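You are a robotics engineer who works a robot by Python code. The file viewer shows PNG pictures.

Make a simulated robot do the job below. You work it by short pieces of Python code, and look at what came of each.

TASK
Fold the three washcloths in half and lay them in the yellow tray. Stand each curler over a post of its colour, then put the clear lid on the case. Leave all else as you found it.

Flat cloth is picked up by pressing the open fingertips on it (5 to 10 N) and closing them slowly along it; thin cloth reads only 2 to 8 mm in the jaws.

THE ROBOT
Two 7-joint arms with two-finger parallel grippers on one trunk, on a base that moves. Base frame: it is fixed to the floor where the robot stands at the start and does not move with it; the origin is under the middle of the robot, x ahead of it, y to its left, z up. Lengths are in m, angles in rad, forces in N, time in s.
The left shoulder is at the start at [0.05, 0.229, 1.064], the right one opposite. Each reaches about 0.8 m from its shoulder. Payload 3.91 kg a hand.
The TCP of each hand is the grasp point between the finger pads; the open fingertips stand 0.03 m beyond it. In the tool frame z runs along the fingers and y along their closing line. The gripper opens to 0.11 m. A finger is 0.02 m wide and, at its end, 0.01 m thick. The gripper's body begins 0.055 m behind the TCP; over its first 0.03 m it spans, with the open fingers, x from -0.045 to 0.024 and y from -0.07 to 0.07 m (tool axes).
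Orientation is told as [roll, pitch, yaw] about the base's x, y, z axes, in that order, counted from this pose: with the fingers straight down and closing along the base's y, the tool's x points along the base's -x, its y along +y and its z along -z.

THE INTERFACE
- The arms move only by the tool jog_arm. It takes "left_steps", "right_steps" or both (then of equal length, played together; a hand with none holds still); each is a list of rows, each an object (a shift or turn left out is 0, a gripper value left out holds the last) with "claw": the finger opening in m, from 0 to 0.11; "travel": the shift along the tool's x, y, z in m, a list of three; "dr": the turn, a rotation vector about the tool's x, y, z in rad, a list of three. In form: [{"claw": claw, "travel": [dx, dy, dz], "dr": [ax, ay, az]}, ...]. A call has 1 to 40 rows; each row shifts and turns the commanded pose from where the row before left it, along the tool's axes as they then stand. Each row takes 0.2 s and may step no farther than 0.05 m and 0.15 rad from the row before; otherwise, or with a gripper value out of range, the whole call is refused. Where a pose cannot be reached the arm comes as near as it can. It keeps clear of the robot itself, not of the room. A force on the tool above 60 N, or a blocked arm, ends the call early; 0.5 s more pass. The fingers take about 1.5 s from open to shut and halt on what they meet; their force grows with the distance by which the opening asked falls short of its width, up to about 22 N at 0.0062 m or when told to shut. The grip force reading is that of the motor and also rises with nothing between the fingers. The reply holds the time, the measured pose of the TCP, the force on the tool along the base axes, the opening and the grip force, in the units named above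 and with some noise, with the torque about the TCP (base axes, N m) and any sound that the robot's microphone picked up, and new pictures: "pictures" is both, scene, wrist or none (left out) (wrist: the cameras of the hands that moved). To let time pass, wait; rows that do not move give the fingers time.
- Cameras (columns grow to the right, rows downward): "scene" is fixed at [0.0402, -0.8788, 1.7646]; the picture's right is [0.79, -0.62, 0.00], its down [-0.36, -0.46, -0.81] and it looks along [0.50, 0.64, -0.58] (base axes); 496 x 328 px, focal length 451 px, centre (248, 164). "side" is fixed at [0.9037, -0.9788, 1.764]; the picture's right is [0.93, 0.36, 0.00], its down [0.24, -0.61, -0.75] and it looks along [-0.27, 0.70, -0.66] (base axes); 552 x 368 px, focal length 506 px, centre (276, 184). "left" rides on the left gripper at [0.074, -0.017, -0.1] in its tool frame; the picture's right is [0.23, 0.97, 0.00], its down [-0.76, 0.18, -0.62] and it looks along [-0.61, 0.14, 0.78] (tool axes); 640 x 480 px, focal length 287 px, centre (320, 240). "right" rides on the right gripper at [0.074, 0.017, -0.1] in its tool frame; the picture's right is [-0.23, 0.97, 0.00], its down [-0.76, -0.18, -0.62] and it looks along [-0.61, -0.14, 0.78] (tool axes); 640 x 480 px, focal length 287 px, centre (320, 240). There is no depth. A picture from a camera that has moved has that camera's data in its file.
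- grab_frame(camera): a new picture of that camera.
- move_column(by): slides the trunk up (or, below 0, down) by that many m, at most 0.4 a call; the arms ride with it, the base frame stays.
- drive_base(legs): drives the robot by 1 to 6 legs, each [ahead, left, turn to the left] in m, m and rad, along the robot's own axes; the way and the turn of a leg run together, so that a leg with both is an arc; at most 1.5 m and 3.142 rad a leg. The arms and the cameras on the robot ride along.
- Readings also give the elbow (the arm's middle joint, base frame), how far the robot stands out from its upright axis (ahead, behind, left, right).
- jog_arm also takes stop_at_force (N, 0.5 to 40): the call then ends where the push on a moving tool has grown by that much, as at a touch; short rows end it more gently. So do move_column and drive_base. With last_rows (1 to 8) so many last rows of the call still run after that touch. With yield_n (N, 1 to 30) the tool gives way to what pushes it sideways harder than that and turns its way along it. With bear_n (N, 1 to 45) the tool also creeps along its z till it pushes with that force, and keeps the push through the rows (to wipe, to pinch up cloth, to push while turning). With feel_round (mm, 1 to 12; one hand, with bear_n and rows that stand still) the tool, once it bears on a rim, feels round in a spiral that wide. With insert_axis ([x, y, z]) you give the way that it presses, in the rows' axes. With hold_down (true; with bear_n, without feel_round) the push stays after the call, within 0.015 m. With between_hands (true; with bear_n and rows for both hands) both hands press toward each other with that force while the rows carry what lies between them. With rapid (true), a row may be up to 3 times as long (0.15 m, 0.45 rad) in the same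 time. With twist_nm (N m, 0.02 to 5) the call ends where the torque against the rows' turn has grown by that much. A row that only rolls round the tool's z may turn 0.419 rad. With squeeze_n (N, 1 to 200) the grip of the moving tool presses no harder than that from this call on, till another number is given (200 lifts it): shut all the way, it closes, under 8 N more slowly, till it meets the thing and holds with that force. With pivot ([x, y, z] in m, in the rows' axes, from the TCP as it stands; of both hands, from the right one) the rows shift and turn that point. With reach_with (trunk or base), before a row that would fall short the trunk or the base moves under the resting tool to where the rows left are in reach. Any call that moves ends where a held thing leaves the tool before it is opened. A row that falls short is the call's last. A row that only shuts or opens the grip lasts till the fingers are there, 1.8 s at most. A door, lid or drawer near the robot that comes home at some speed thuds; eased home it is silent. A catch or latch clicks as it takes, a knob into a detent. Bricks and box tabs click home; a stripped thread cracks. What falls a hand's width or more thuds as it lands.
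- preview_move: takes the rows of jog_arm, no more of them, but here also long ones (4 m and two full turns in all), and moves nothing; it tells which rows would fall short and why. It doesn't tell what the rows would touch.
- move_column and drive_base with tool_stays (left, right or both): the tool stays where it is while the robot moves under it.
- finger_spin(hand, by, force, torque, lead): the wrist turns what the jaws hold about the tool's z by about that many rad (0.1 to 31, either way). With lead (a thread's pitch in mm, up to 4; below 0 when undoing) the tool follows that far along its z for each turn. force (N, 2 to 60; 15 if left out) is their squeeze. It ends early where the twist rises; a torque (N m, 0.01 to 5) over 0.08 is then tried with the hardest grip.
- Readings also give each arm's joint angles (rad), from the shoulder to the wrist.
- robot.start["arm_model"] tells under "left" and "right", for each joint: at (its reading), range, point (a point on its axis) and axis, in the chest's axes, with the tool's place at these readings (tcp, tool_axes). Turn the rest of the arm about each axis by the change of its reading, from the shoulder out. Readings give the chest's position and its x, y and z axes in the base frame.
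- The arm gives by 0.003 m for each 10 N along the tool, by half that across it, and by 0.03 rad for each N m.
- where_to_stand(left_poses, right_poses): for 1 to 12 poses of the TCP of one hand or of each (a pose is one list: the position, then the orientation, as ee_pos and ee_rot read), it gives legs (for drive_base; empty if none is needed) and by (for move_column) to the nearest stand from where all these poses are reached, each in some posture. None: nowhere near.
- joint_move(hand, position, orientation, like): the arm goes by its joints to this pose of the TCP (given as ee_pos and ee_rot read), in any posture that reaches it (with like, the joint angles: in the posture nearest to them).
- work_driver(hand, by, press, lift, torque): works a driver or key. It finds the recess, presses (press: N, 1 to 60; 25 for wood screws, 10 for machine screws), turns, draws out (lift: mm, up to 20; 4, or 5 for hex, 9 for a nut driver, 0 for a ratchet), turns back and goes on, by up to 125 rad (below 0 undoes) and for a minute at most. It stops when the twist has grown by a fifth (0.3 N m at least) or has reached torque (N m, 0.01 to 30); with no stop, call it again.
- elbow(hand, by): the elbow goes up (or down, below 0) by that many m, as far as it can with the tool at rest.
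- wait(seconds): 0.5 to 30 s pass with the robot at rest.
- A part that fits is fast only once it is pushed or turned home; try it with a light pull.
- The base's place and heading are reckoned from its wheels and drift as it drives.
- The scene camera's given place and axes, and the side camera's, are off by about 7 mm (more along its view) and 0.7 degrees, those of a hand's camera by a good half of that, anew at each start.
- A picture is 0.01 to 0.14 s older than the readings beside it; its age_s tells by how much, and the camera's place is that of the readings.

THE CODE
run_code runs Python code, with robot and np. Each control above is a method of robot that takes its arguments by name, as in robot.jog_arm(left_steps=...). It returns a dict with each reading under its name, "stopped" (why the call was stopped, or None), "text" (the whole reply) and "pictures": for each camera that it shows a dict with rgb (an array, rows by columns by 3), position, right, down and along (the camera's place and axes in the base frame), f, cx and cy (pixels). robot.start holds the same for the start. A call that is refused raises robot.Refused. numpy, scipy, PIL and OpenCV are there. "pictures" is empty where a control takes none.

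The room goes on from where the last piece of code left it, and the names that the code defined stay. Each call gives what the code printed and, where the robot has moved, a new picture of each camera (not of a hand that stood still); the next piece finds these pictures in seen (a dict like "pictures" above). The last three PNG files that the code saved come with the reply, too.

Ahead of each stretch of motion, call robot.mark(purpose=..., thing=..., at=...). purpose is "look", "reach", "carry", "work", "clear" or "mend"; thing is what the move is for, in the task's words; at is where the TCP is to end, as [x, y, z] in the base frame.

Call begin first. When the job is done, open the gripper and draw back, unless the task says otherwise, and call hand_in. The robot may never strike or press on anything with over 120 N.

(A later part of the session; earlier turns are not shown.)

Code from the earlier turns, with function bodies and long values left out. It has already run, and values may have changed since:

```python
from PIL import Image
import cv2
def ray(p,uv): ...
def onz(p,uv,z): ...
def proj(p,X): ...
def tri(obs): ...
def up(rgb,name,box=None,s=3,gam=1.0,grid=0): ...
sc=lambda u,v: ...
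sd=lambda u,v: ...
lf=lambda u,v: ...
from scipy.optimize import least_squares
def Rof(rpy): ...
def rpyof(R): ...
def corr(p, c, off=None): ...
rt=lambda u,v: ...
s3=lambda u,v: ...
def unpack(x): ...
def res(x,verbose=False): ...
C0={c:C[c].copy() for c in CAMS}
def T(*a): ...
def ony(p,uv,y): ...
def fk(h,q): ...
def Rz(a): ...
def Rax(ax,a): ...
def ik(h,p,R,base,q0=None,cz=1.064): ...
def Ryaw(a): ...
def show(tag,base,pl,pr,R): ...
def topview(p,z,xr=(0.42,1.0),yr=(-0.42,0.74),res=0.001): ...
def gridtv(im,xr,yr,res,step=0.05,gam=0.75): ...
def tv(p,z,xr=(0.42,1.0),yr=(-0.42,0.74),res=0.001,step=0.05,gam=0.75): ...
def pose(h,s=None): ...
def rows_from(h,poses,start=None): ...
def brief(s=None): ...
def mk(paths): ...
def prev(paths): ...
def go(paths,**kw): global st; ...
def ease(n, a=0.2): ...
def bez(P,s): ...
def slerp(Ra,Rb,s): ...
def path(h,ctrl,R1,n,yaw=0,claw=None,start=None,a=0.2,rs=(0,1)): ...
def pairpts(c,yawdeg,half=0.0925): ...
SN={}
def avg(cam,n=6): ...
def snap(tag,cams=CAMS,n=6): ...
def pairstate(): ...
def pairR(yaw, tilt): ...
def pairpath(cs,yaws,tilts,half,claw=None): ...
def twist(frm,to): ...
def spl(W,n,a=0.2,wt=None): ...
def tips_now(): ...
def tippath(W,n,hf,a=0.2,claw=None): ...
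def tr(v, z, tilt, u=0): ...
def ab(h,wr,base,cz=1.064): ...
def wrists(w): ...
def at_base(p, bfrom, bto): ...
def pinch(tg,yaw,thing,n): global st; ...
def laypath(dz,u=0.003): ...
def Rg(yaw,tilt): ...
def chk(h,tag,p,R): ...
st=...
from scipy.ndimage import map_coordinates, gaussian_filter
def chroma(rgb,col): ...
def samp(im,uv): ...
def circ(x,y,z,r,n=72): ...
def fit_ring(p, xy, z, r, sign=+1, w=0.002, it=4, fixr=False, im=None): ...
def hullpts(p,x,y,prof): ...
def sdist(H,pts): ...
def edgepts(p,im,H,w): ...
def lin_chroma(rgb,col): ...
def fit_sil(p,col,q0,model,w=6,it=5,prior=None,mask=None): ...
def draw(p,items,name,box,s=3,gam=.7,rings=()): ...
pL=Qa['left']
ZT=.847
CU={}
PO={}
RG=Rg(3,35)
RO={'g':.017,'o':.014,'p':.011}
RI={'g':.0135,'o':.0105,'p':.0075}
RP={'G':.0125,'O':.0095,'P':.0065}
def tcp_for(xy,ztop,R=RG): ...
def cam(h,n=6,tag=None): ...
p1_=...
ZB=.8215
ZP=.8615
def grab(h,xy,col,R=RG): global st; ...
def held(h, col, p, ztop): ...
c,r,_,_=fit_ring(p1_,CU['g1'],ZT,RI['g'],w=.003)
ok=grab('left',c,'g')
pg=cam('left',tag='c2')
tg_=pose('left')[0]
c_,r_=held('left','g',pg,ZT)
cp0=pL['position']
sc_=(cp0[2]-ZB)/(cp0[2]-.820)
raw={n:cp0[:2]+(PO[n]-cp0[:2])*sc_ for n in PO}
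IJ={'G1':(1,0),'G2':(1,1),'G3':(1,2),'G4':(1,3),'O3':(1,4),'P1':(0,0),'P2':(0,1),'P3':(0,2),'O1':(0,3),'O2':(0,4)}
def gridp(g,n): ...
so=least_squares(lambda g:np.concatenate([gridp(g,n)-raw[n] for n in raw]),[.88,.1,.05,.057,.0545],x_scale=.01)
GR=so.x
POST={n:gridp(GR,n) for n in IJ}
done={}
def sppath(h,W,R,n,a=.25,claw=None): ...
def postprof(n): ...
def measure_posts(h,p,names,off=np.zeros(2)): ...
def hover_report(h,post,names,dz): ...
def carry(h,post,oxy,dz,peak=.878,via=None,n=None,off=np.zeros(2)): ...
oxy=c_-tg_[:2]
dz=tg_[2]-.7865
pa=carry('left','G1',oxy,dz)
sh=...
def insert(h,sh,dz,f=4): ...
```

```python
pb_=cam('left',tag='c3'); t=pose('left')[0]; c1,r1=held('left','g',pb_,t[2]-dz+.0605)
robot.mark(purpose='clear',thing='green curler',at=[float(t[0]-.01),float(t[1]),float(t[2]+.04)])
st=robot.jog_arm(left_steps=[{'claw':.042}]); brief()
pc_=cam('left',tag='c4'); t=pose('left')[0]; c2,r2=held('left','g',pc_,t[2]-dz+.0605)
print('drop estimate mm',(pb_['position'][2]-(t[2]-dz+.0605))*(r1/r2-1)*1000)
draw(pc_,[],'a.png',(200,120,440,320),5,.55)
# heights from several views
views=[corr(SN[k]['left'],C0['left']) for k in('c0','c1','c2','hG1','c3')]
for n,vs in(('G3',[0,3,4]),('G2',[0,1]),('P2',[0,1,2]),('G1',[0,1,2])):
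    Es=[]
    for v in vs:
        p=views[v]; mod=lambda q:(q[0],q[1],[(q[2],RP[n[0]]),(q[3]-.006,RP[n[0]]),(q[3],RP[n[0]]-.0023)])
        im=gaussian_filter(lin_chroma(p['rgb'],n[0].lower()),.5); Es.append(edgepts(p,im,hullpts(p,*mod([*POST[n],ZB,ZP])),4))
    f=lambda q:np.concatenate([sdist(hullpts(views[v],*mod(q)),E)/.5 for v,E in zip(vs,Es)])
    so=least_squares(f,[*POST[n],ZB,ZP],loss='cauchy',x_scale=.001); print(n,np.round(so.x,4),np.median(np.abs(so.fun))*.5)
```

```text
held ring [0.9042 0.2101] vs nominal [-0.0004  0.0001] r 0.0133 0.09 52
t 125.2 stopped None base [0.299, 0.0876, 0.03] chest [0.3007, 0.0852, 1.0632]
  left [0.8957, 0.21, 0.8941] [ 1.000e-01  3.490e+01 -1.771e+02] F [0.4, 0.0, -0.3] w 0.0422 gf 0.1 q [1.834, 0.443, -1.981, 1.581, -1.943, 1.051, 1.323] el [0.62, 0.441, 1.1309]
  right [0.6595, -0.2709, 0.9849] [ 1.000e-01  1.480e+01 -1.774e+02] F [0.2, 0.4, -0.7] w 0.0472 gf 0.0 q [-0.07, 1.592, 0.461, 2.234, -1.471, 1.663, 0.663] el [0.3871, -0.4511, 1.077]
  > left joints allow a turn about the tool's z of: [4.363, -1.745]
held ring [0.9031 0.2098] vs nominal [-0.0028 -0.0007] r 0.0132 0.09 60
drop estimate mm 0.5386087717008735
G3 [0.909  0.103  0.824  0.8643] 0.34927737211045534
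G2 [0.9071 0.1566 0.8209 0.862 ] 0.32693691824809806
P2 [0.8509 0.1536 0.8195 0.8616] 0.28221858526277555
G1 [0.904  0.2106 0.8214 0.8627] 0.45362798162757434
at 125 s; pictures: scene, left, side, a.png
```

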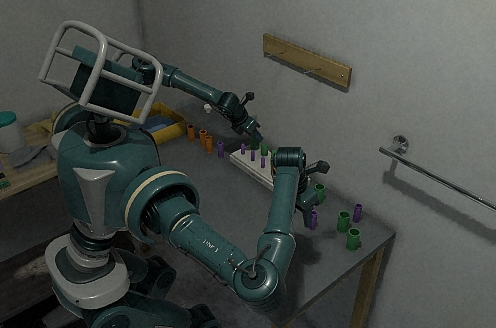

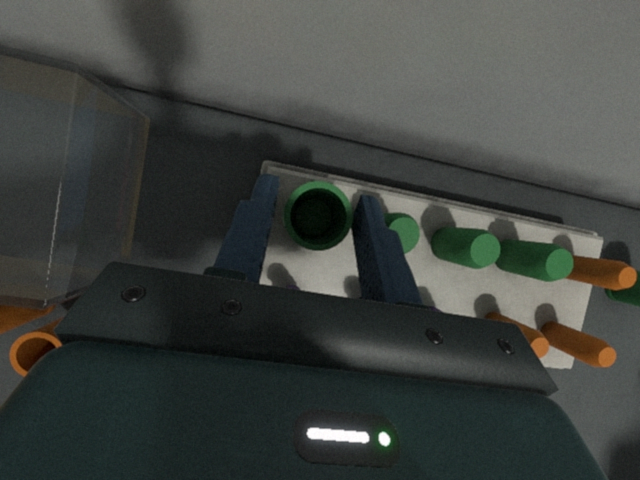

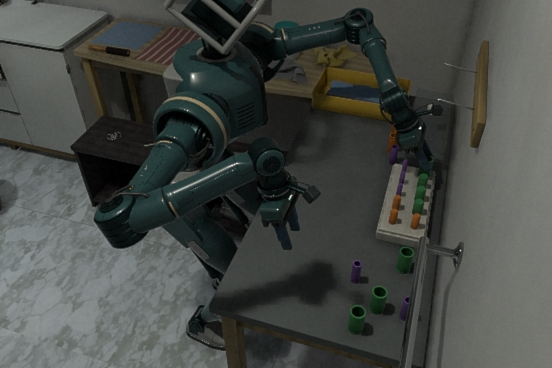

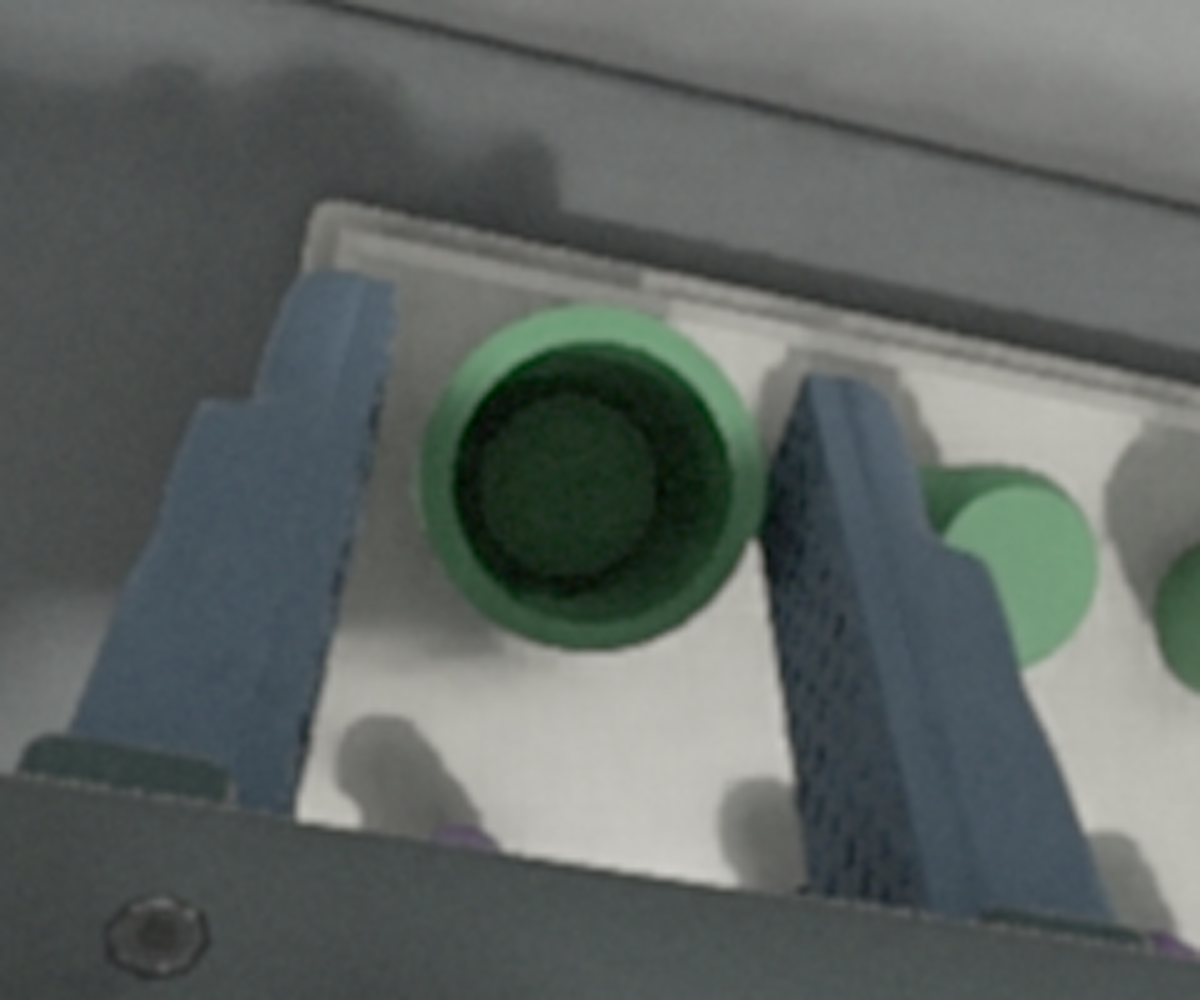

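```python
done['G1']='g1'
def to_pre(h,xy,claw,rise=.036,via=None,R=RG,back=.008):
    t=pose(h)[0]; e=tcp_for(xy,ZT,R)+[0,0,.042]; d=e[:2]-t[:2]; dn=d/np.linalg.norm(d)
    W=[t+[-back*.5,0,rise*.55],t+[-back+dn[0]*.01,dn[1]*.01,rise]]
    if via is not None: W+=[np.array(v) for v in via]
    else: W+=[np.array([*((t[:2]+e[:2])/2+[-.01,0]),t[2]+rise+.002])]
    W+=[e+[-dn[0]*.02,-dn[1]*.02,.014],e]
    Lp=np.linalg.norm(np.diff(np.array([t]+W),axis=0),axis=1).sum(); n=int(Lp/.023)+5
    pa=sppath(h,W,R,n)
    pa[h]=[(p,R_,claw if p[2]>t[2]+.03 or i>n//2 else None) for i,(p,R_,_) in enumerate(pa[h])]
    return pa
def look_curler(h,n,tag,others=()):
    p=cam(h,tag=tag); items=[]
    c,r,e,k=fit_ring(p,CU[n],ZT,RI[n[0]],w=.003); print(n,np.round(c,4),'moved',np.round((c-CU[n])*1000,1),'r',round(r,4),round(e,2),k); items.append(proj(p,circ(*c,ZT,r)))
    ok=abs(r-RI[n[0]]+.0002)<.0005 and k>40 and np.linalg.norm(c-CU[n])<.005
    if ok: CU[n]=c
    for m in others:
        c,r,e,k=fit_ring(p,CU[m],ZT,RI[m[0]],w=.003); print('  other',m,np.round(c,4),round(r,4),round(e,2),k); items.append(proj(p,circ(*c,ZT,r)))
    draw(p,items,'a.png',(0,0,640,340),2.3,.6); return p,ok
CU['o1']=np.array([.7785,.4515])
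robot.mark(purpose='reach',thing='orange curler',at=[float(v) for v in tcp_for(CU['o3'],ZT)])
pa=to_pre('left',CU['o3'],.039)
if prev(pa):
    go(pa); p,ok=look_curler('left','o3','c5',['o2','o1','p1'])
    mod=lambda q:(q[0],q[1],[(q[2],.0168),(q[2]+.0605,.0168)])
    uv=proj(p,[*POST['G1'],.85]).astype(int); up(p['rgb'],'b.png',(max(0,uv[0]-80),max(0,uv[1]-70),min(640,uv[0]+80),uv[1]+70),7,.6)
    print(fit_sil(p,'g',[*POST['G1'],.825],mod))
```

```text
left_steps 14 max step 0.0203 0.0
every row is in reach
t 128.4 stopped None base [0.299, 0.0876, 0.03] chest [0.3009, 0.0852, 1.064]
  left [0.7781, 0.3425, 0.8945] [-1.000e-01  3.490e+01 -1.772e+02] F [0.1, -0.4, -0.3] w 0.0393 gf 0.1 q [1.969, 1.021, -2.086, 2.145, -2.094, 1.086, 1.304] el [0.5019, 0.576, 1.1231]
  right [0.6594, -0.2708, 0.9848] [ 1.000e-01  1.480e+01 -1.775e+02] F [-0.2, 0.3, -0.6] w 0.0472 gf 0.0 q [-0.072, 1.59, 0.461, 2.234, -1.475, 1.663, 0.663] el [0.3871, -0.4511, 1.077]
  > left joints allow a turn about the tool's z of: [4.363, -1.745]
o3 [0.7897 0.3453] moved [0.3 2.2] r 0.0103 0.06 60
  other o2 [0.7957 0.3922] 0.0103 0.08 60
  other o1 [0.7785 0.4526] 0.0104 0.05 60
  other p1 [0.8035 0.2901] 0.007 0.09 60
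(array([0.90342203, 0.2123301 , 0.82316432]), 0.3094291829370078, 238)
at 128 s; pictures: scene, left, side, a.png, b.png
```

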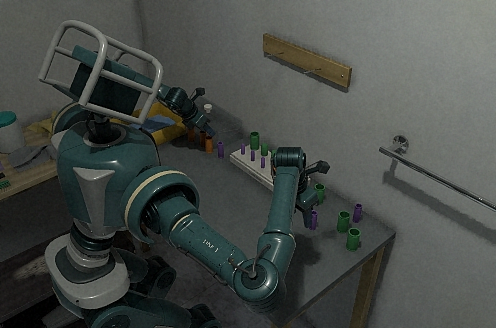

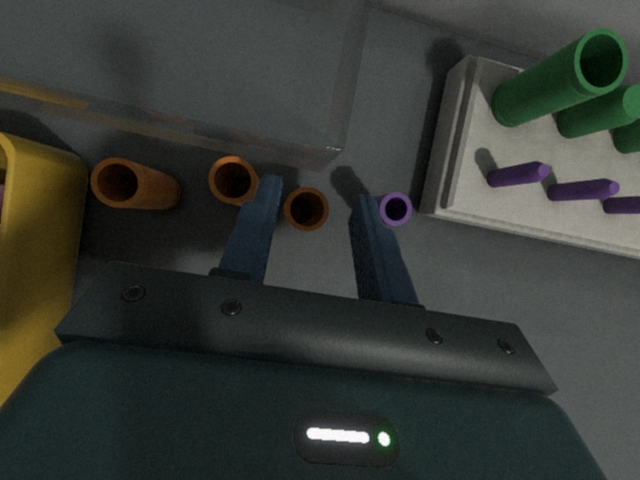

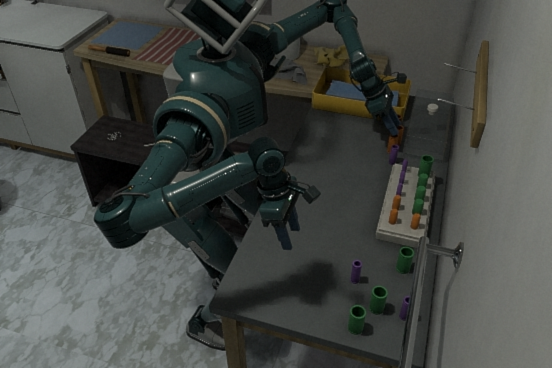

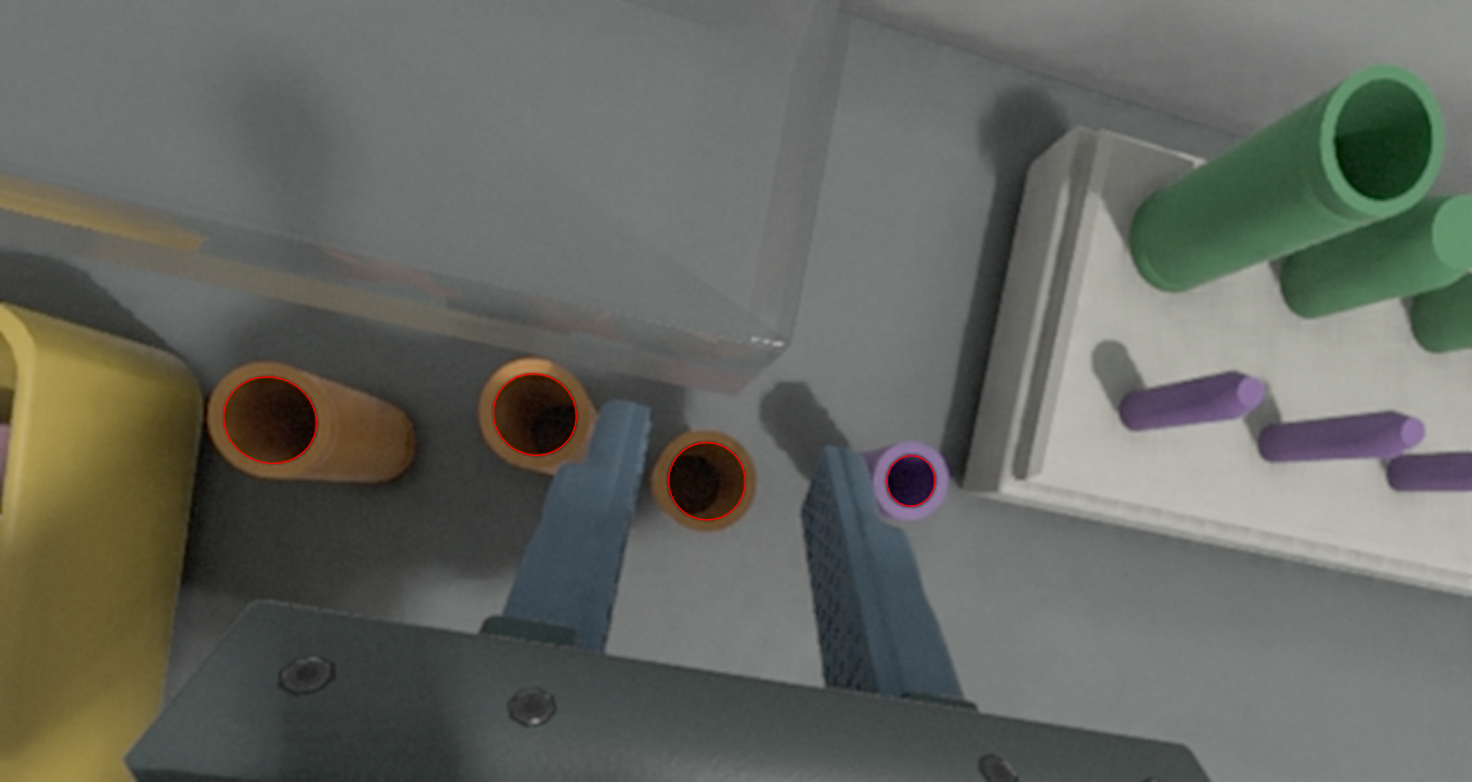

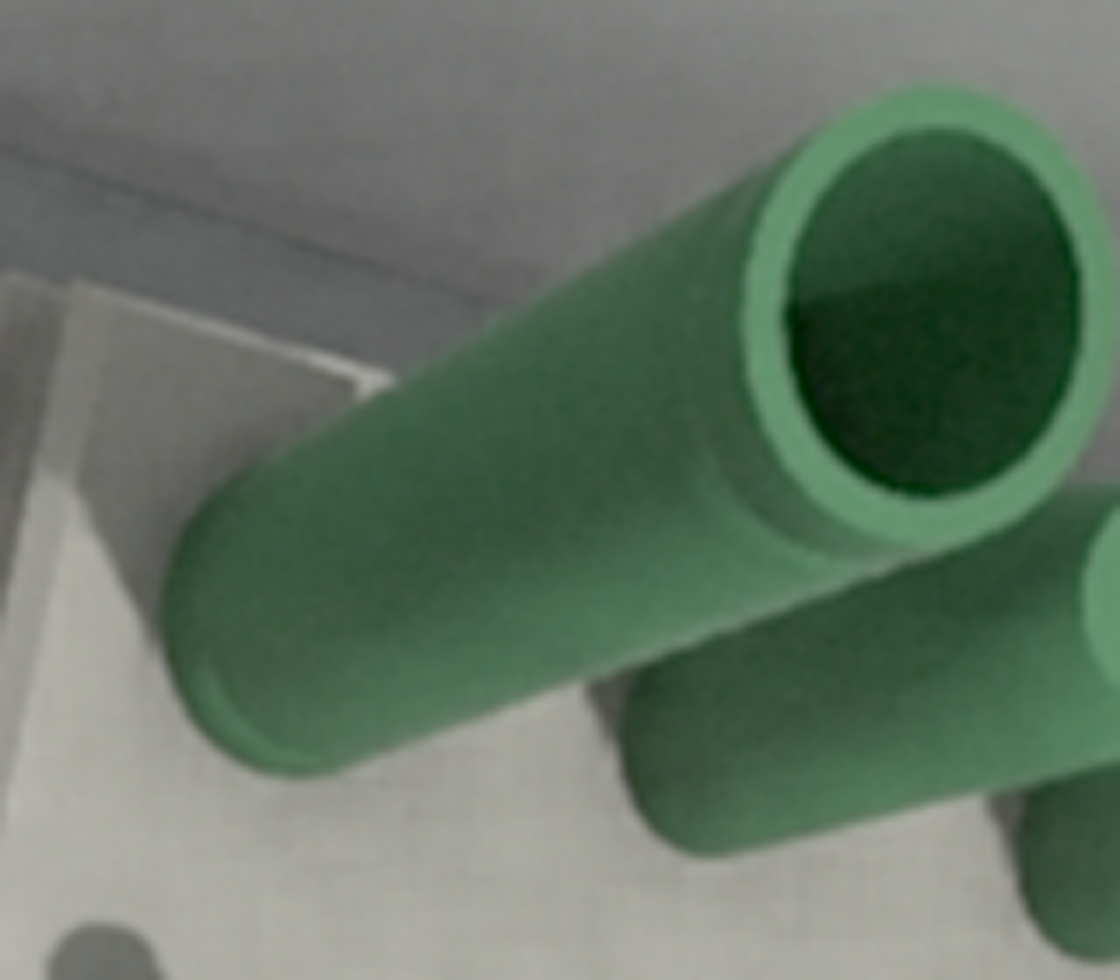

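```python
def grab(h,xy,col,R=RG,claw=None):
    global st
    e=tcp_for(xy,ZT,R); t=pose(h)[0]; pa={h:path(h,[np.array([e[0],e[1],t[2]-.01]),e],R,5,a=.4,claw=claw)}
    go(pa)
    if st['stopped'] or np.linalg.norm(pose(h)[0]-e)>.003: return False
    st=robot.jog_arm(**{h+'_steps':[{'claw':0.0}]},squeeze_n=12); print('width',st[h+'_gripper_width'],st[h+'_grip_force'],st['stopped'])
    return abs(st[h+'_gripper_width']-2*RO[col]+.001)<.0025
def brief(s=None):
    s=s or st
    print('t',s['t'],'stopped',s['stopped'],'chest',s['chest position'])
    for h in ACT:
        print(' ',h,s[h+'_ee_pos'],np.round(np.degrees(s[h+'_ee_rot']),1).tolist(),'F',s[h+'_contact_force'],'w',s[h+'_gripper_width'],'gf',s[h+'_grip_force'],'q',s[h+'_joint angles'],'el',s[h+'_elbow'])
    known=('left_','right_','t:','trunk travel','robot x','stands out','chest ','left joints allow','right joints allow','stopped in')
    for l in s['text'].split('\n'):
        if not l.startswith(known): print('  >',l)
ACT=['left']; NAME={'g':'green curler','o':'orange curler','p':'purple curler'}
def pick_and_hover(h,n,post,refs,claw=None,peak=.88,via=None,off=np.zeros(2)):
    global dz,sh
    if not grab(h,CU[n],n[0],claw=claw): print('GRAB FAILED'); return False
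    pg=cam(h,4,tag='g'+n); t=pose(h)[0]; c,r=held(h,n[0],pg,ZT); oxy=c-t[:2]; dz=t[2]-.7865
    if np.linalg.norm(oxy-.018*RG[:2,2])>.003: print('ODD HOLD'); draw(pg,[],'a.png',(160,100,480,340),4,.6); return False
    pa=carry(h,post,oxy,dz,peak=peak,via=via,off=off)
    robot.mark(purpose='carry',thing=NAME[n[0]],at=[*map(float,POST[post]+off-oxy),float(.826+dz)])
    if not prev(pa): return False
    go(pa); sh=hover_report(h,post,refs,dz); return True
pick_and_hover('left','o3','O3',['G3','G4','O2','O1','G2'],claw=.035)
```

```text
t 129.9 stopped None chest [0.3009, 0.0852, 1.064]
  left [0.7807, 0.3442, 0.8533] [-0.1, 35.0, -177.0] F [0.4, 0.0, -0.2] w 0.0353 gf 0.1 q [1.859, 1.005, -2.107, 2.119, -2.224, 1.037, 1.372] el [0.5122, 0.5741, 1.106]
width 0.0271 9.9 None
held ring [0.7901 0.3447] vs nominal [-0.001  -0.0001] r 0.0103 0.09 50
left_steps 26 max step 0.0238 0.0
every row is in reach
t 136.4 stopped None chest [0.301, 0.0853, 1.0626]
  left [0.9067, -0.0067, 0.9367] [0.4, 35.2, -176.7] F [0.4, -0.1, 0.4] w 0.0271 gf 10.9 q [1.796, -0.208, -1.852, 0.955, -1.789, 1.208, 1.281] el [0.6389, 0.2421, 1.1241]
held ring [ 0.9162 -0.0059] vs nominal [-0.0009  0.0003] r 0.0103 0.09 53
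   G3 [-3.4  1.1] 0.55 98
   G4 [-2.9  0.7] 0.51 81
   O2 [-1.6  0.6] 0.13 23
   O1 [-2.   0.4] 0.29 26
   G2 [-3.7  1.9] 0.67 128
post [ 0.91286635 -0.00568548] needed shift mm [-3.3  0.2]
at 136 s; pictures: scene, left, side, a.png, b.png
```

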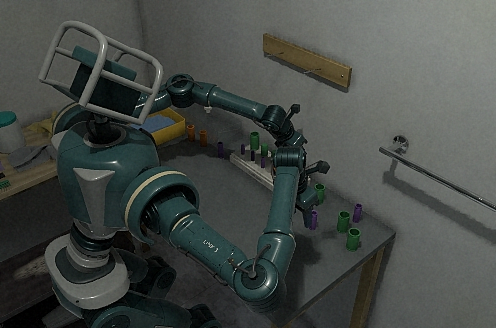

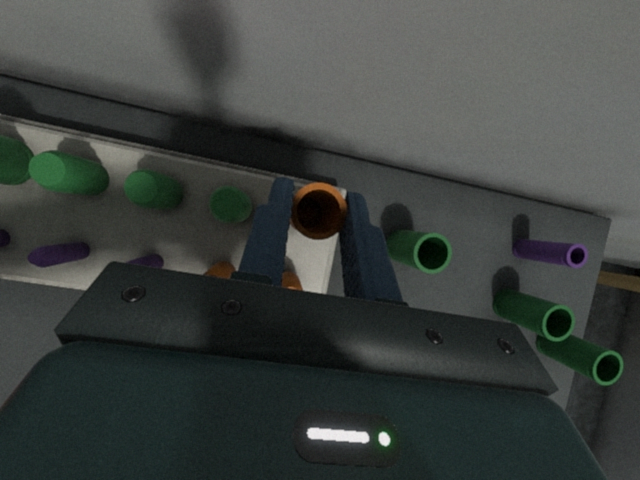

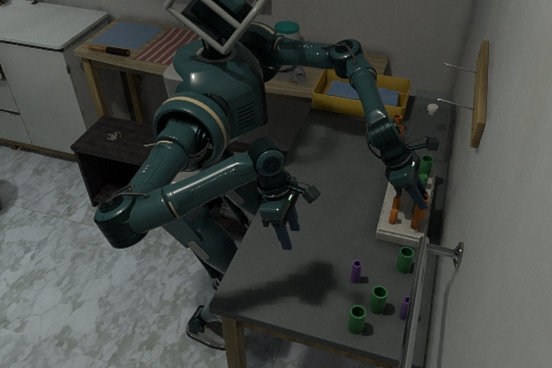

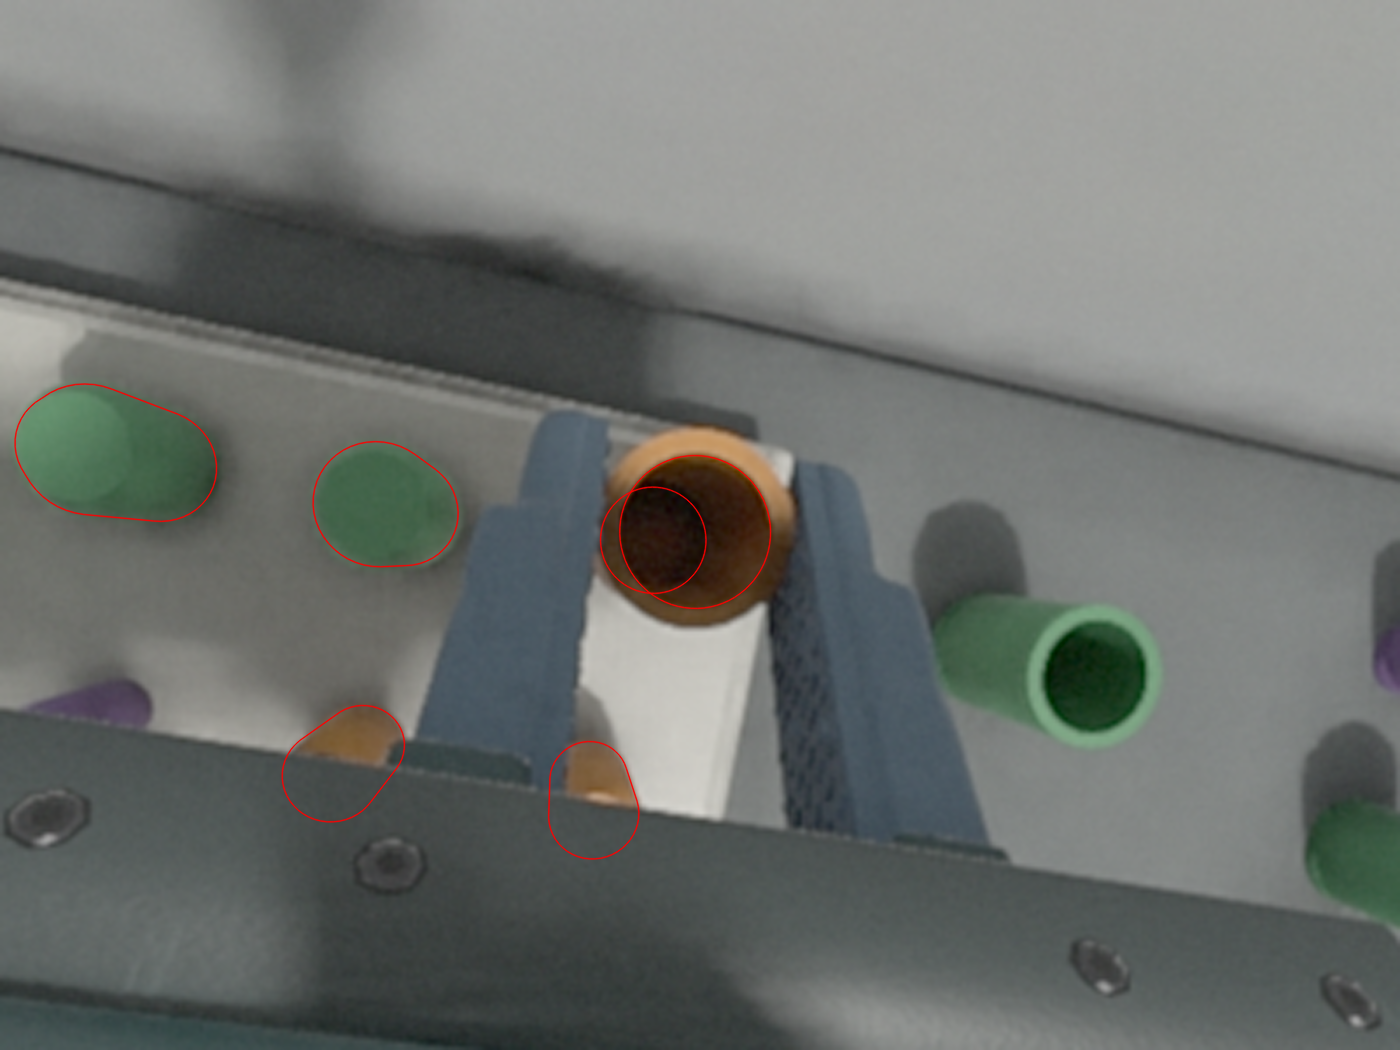

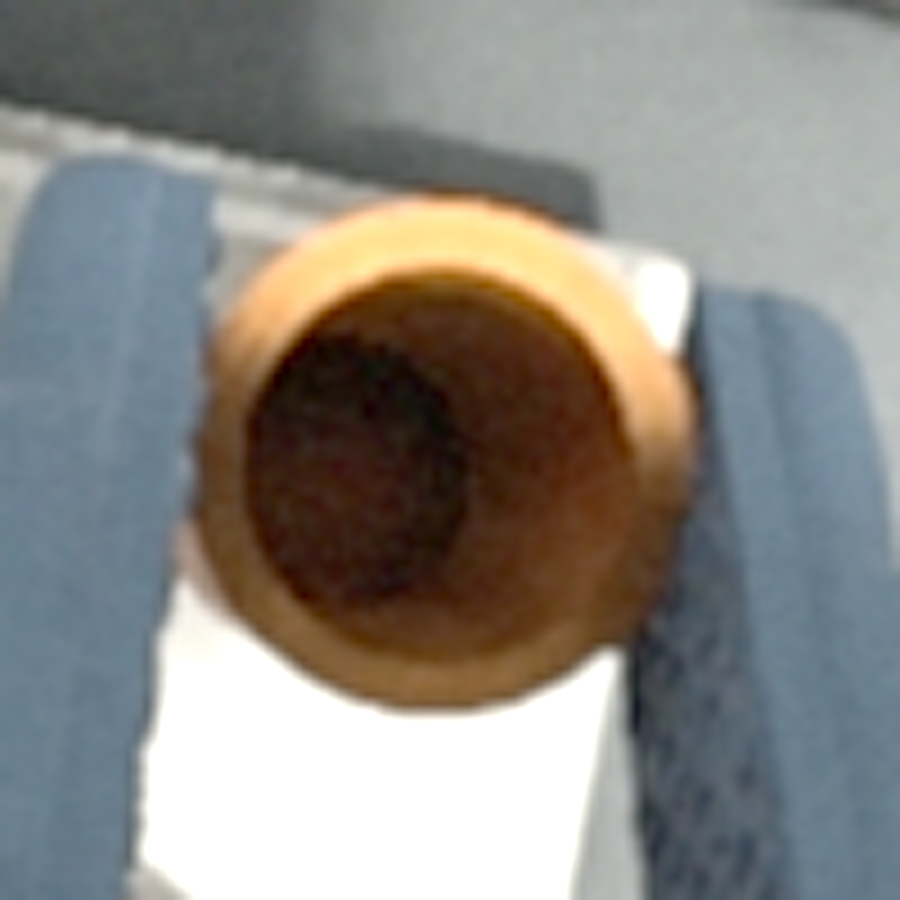

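```python
ZB=.823; ZP=.863
def place(h,post,n,sh,open_w):
    global st
    zb=insert(h,sh,dz)
    if zb>.832: print('NOT DOWN'); return False
    t=pose(h)[0]; robot.mark(purpose='clear',thing=NAME[n[0]],at=[float(t[0]-.008),float(t[1]),float(t[2]+.036)])
    st=robot.jog_arm(**{h+'_steps':[{'claw':open_w}]}); brief(); done[post]=n; return True
def next_curler(h,n,claw,others=(),**kw):
    robot.mark(purpose='reach',thing=NAME[n[0]],at=[float(v) for v in tcp_for(CU[n],ZT)])
    pa=to_pre(h,CU[n],claw,**kw)
    if not prev(pa): return False
    go(pa); p,ok=look_curler(h,n,'pre'+n,others); return ok
CU['o2']=np.array([.7957,.3922]); CU['o1']=np.array([.7785,.4526]); CU['p1']=np.array([.8035,.2895])
if place('left','O3','o3',np.array([-.003,.0002]),.036):
    print(next_curler('left','o2',.036,['o1'],via=[[.86,.08,.938],[.80,.28,.925]]))
```

```text
t 139.2 stopped stopped in row 11 (left hand): the force on the tool changed by as much as was asked; the commanded pose now lies on the row's line, as far along as the tool got chest [0.301, 0.0852, 1.0626]
  left [0.9034, -0.0061, 0.8949] [0.0, 34.8, -176.9] F [0.2, -0.3, 0.6] w 0.0271 gf 10.3 q [1.731, -0.211, -1.897, 0.974, -1.836, 1.166, 1.333] el [0.642, 0.2421, 1.104]
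curler bottom z 0.8282
t 139.7 stopped None chest [0.3011, 0.0852, 1.0626]
  left [0.9033, -0.0062, 0.8948] [0.0, 34.8, -176.9] F [0.3, -0.3, -0.2] w 0.036 gf 0.1 q [1.731, -0.211, -1.897, 0.974, -1.836, 1.166, 1.333] el [0.642, 0.2421, 1.104]
left_steps 24 max step 0.0255 0.0
every row is in reach
t 144.9 stopped None chest [0.301, 0.0853, 1.0623]
  left [0.785, 0.3916, 0.895] [0.3, 35.1, -176.8] F [0.1, -0.2, -0.1] w 0.036 gf 0.0 q [2.009, 1.145, -2.128, 2.094, -2.053, 1.019, 1.133] el [0.469, 0.5947, 1.114]
o2 [0.7958 0.3932] moved [0.1 1. ] r 0.0102 0.09 60
  other o1 [0.7788 0.4529] 0.0103 0.05 60
True
at 145 s; pictures: scene, left, side, a.png
```

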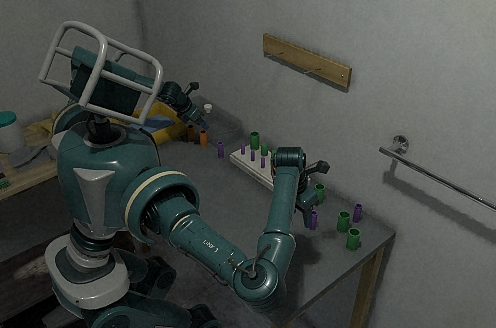

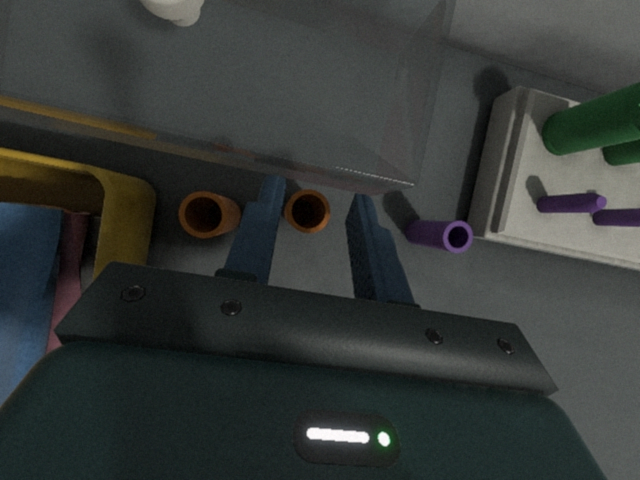

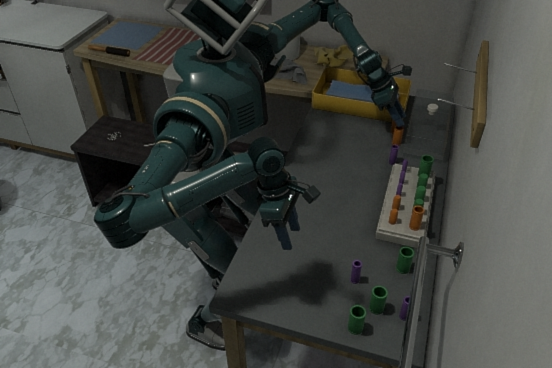

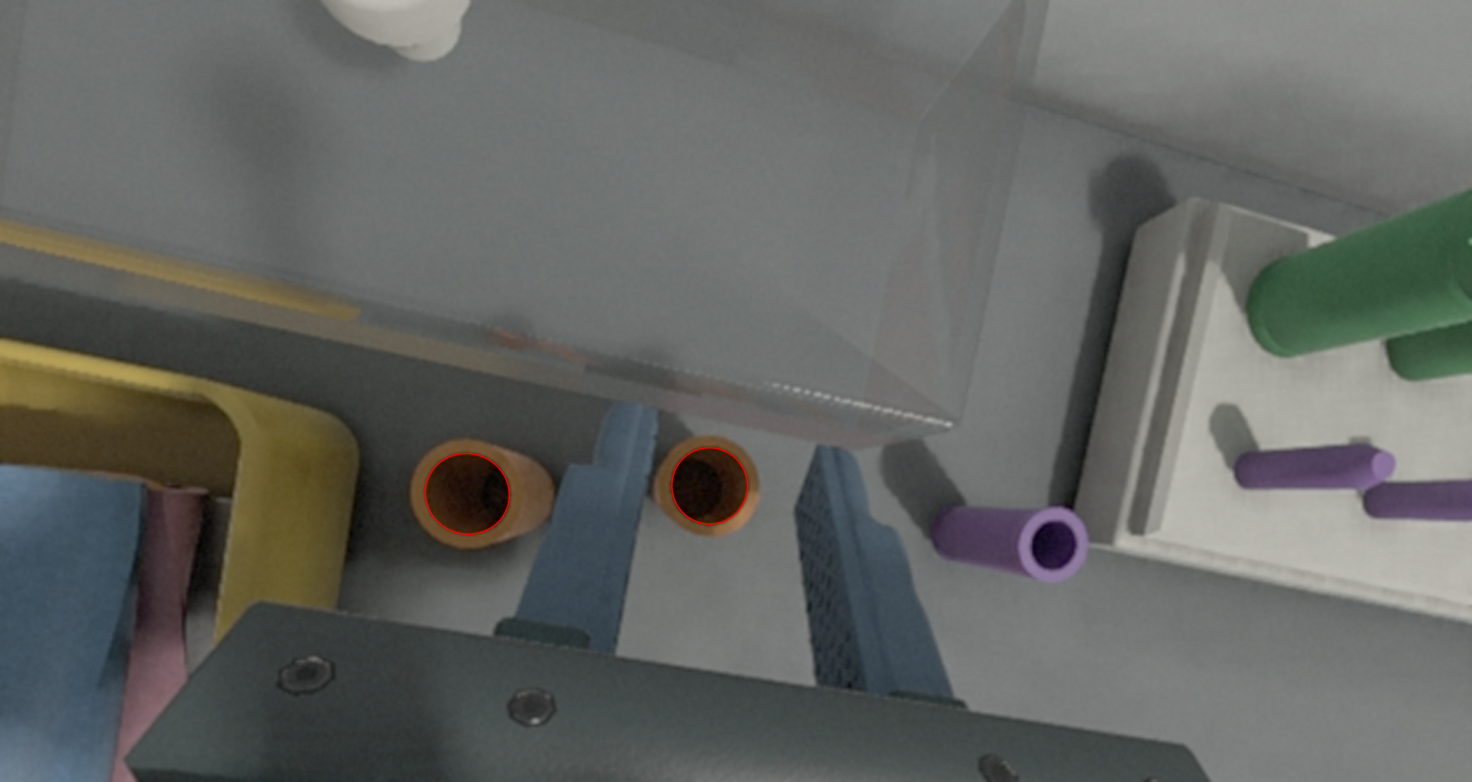

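```python
pick_and_hover('left','o2','O2',['G3','G4','O1','P3','P2'],off=np.array([-.002,.0005]))
```

```text
t 146.3 stopped None chest [0.3011, 0.0852, 1.0623]
  left [0.7859, 0.3928, 0.8525] [-0.3, 34.8, -177.0] F [0.4, -0.1, 0.1] w 0.036 gf 0.2 q [1.899, 1.126, -2.147, 2.072, -2.175, 0.96, 1.201] el [0.4792, 0.5927, 1.1001]
width 0.0271 10.7 None
held ring [0.796  0.3934] vs nominal [-0.0002 -0.    ] r 0.0103 0.12 45
left_steps 28 max step 0.0235 0.0
every row is in reach
t 153.4 stopped None chest [0.301, 0.0853, 1.0623]
  left [0.8452, -0.0095, 0.9361] [-0.2, 35.3, -177.4] F [0.4, 0.1, 0.0] w 0.0271 gf 9.8 q [1.866, -0.136, -1.852, 1.278, -1.822, 1.274, 1.508] el [0.638, 0.2641, 1.1461]
held ring [ 0.8553 -0.009 ] vs nominal [-0.0002 -0.0001] r 0.0103 0.1 53
   G3 [-3.2  0.1] 0.29 113
   G4 [-3.   0.2] 0.3 83
   O1 [-2.3  0.1] 0.49 66
   P3 [-2.7 -0.3] 0.52 67
   P2 [-3.1 -0.2] 0.49 92
post [ 0.85609872 -0.00904772] needed shift mm [ 0.8 -0. ]
at 153 s; pictures: scene, left, side, a.png, b.png
```

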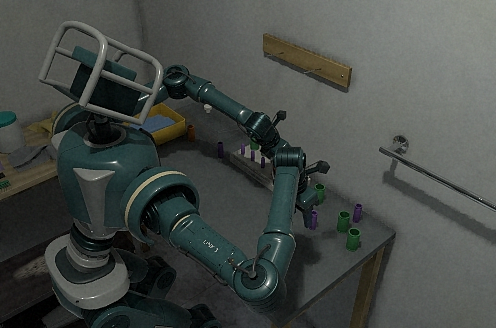

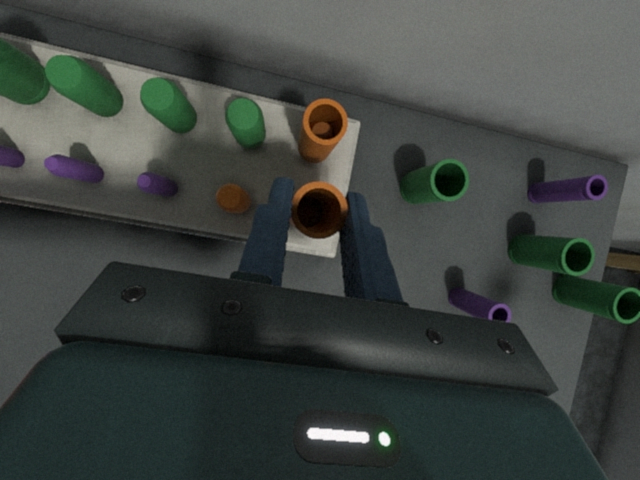

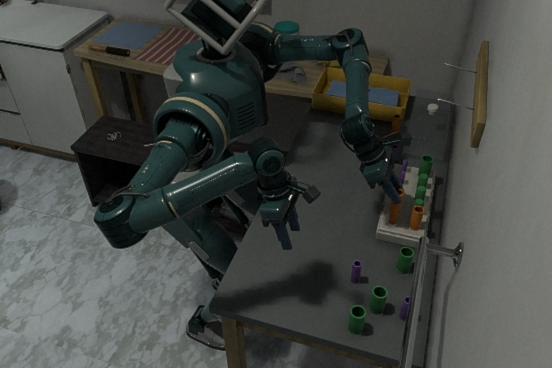

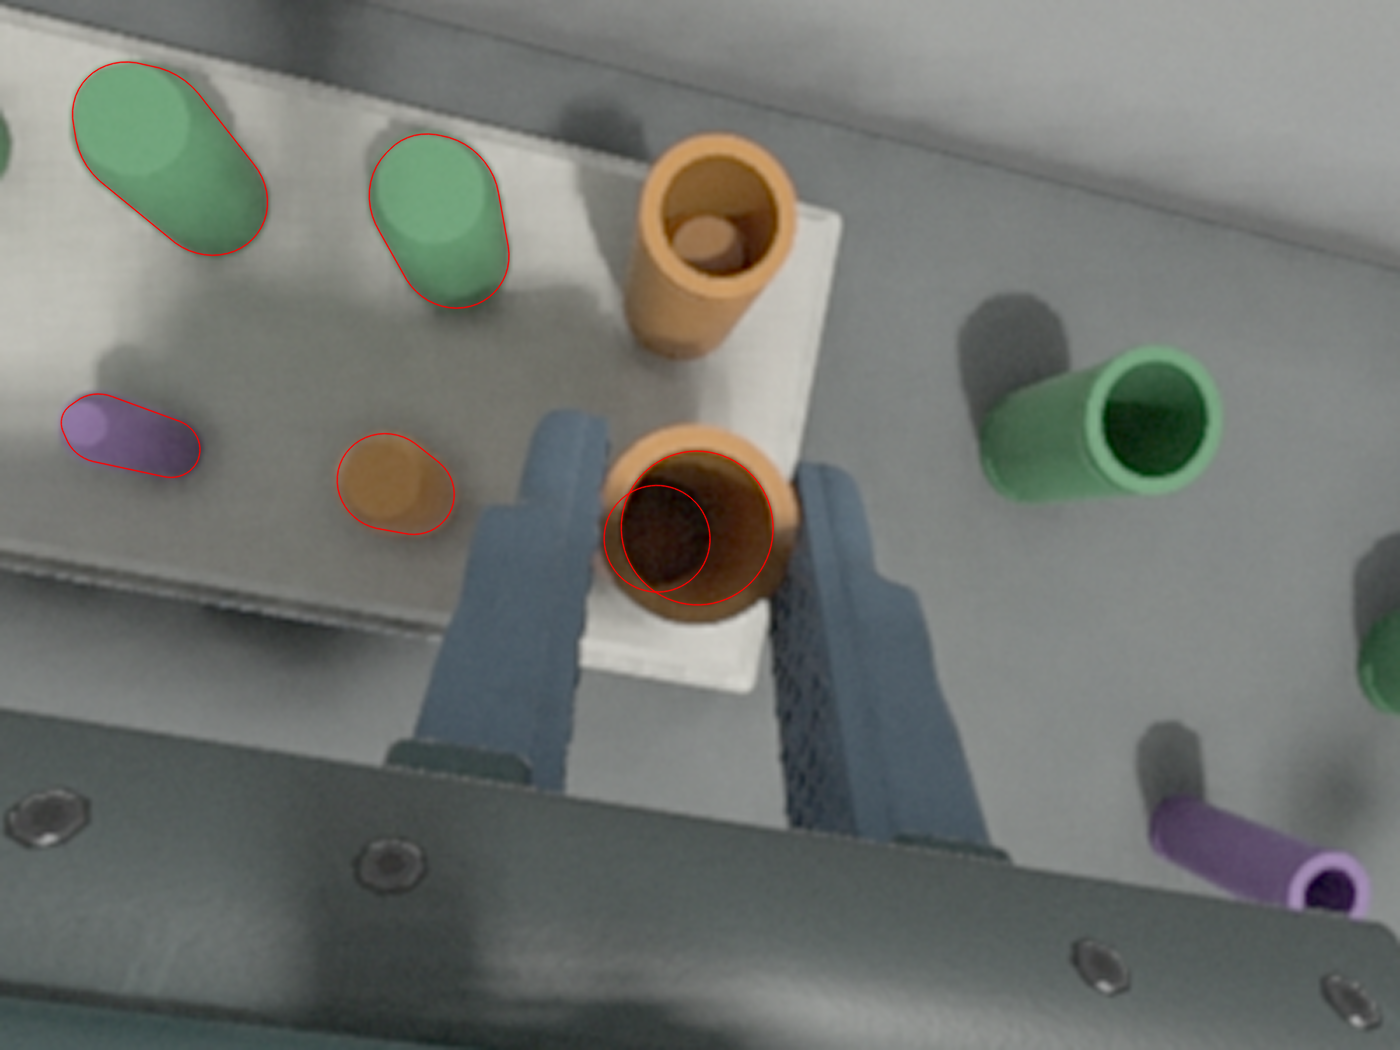

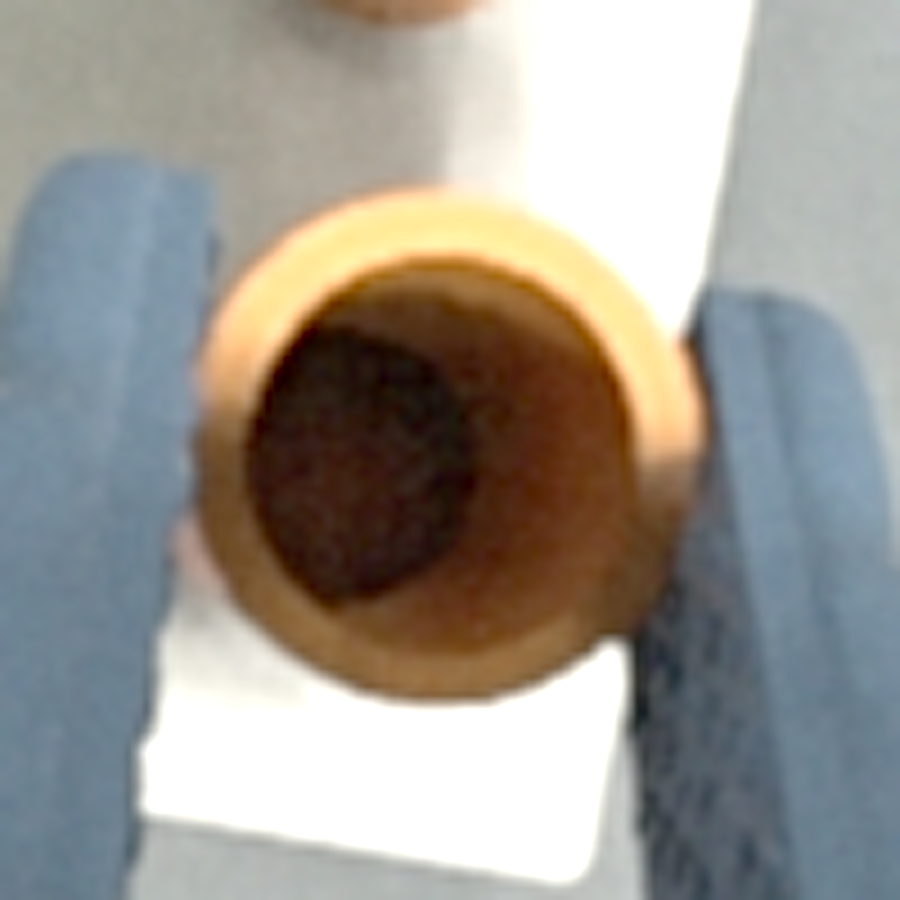

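```python
if place('left','O2','o2',np.array([.0004,0]),.036):
    print(next_curler('left','o1',.038,via=[[.815,.12,.936],[.78,.34,.92]]))
```

```text
t 156.2 stopped stopped in row 11 (left hand): the force on the tool changed by as much as was asked; the commanded pose now lies on the row's line, as far along as the tool got chest [0.301, 0.0852, 1.0622]
  left [0.8456, -0.0095, 0.8936] [0.2, 35.0, -176.6] F [0.1, 0.1, 0.2] w 0.0271 gf 10.0 q [1.794, -0.148, -1.901, 1.274, -1.881, 1.229, 1.566] el [0.6432, 0.261, 1.123]
curler bottom z 0.8276
t 156.8 stopped None chest [0.3011, 0.0852, 1.0623]
  left [0.8457, -0.0095, 0.8935] [0.2, 35.0, -176.6] F [0.3, 0.1, -0.4] w 0.036 gf 0.1 q [1.794, -0.148, -1.901, 1.274, -1.881, 1.229, 1.566] el [0.6432, 0.261, 1.123]
left_steps 26 max step 0.0267 0.0
every row is in reach
t 162.5 stopped None chest [0.3011, 0.0852, 1.0621]
  left [0.7697, 0.4521, 0.8953] [0.1, 34.8, -177.2] F [0.1, -0.5, 0.0] w 0.0389 gf 0.1 q [2.046, 1.342, -2.14, 2.077, -1.991, 0.998, 0.888] el [0.4162, 0.6159, 1.0921]
o1 [0.7786 0.455 ] moved [0.1 2.4] r 0.0102 0.06 59
True
at 162 s; pictures: scene, left, side, a.png
```

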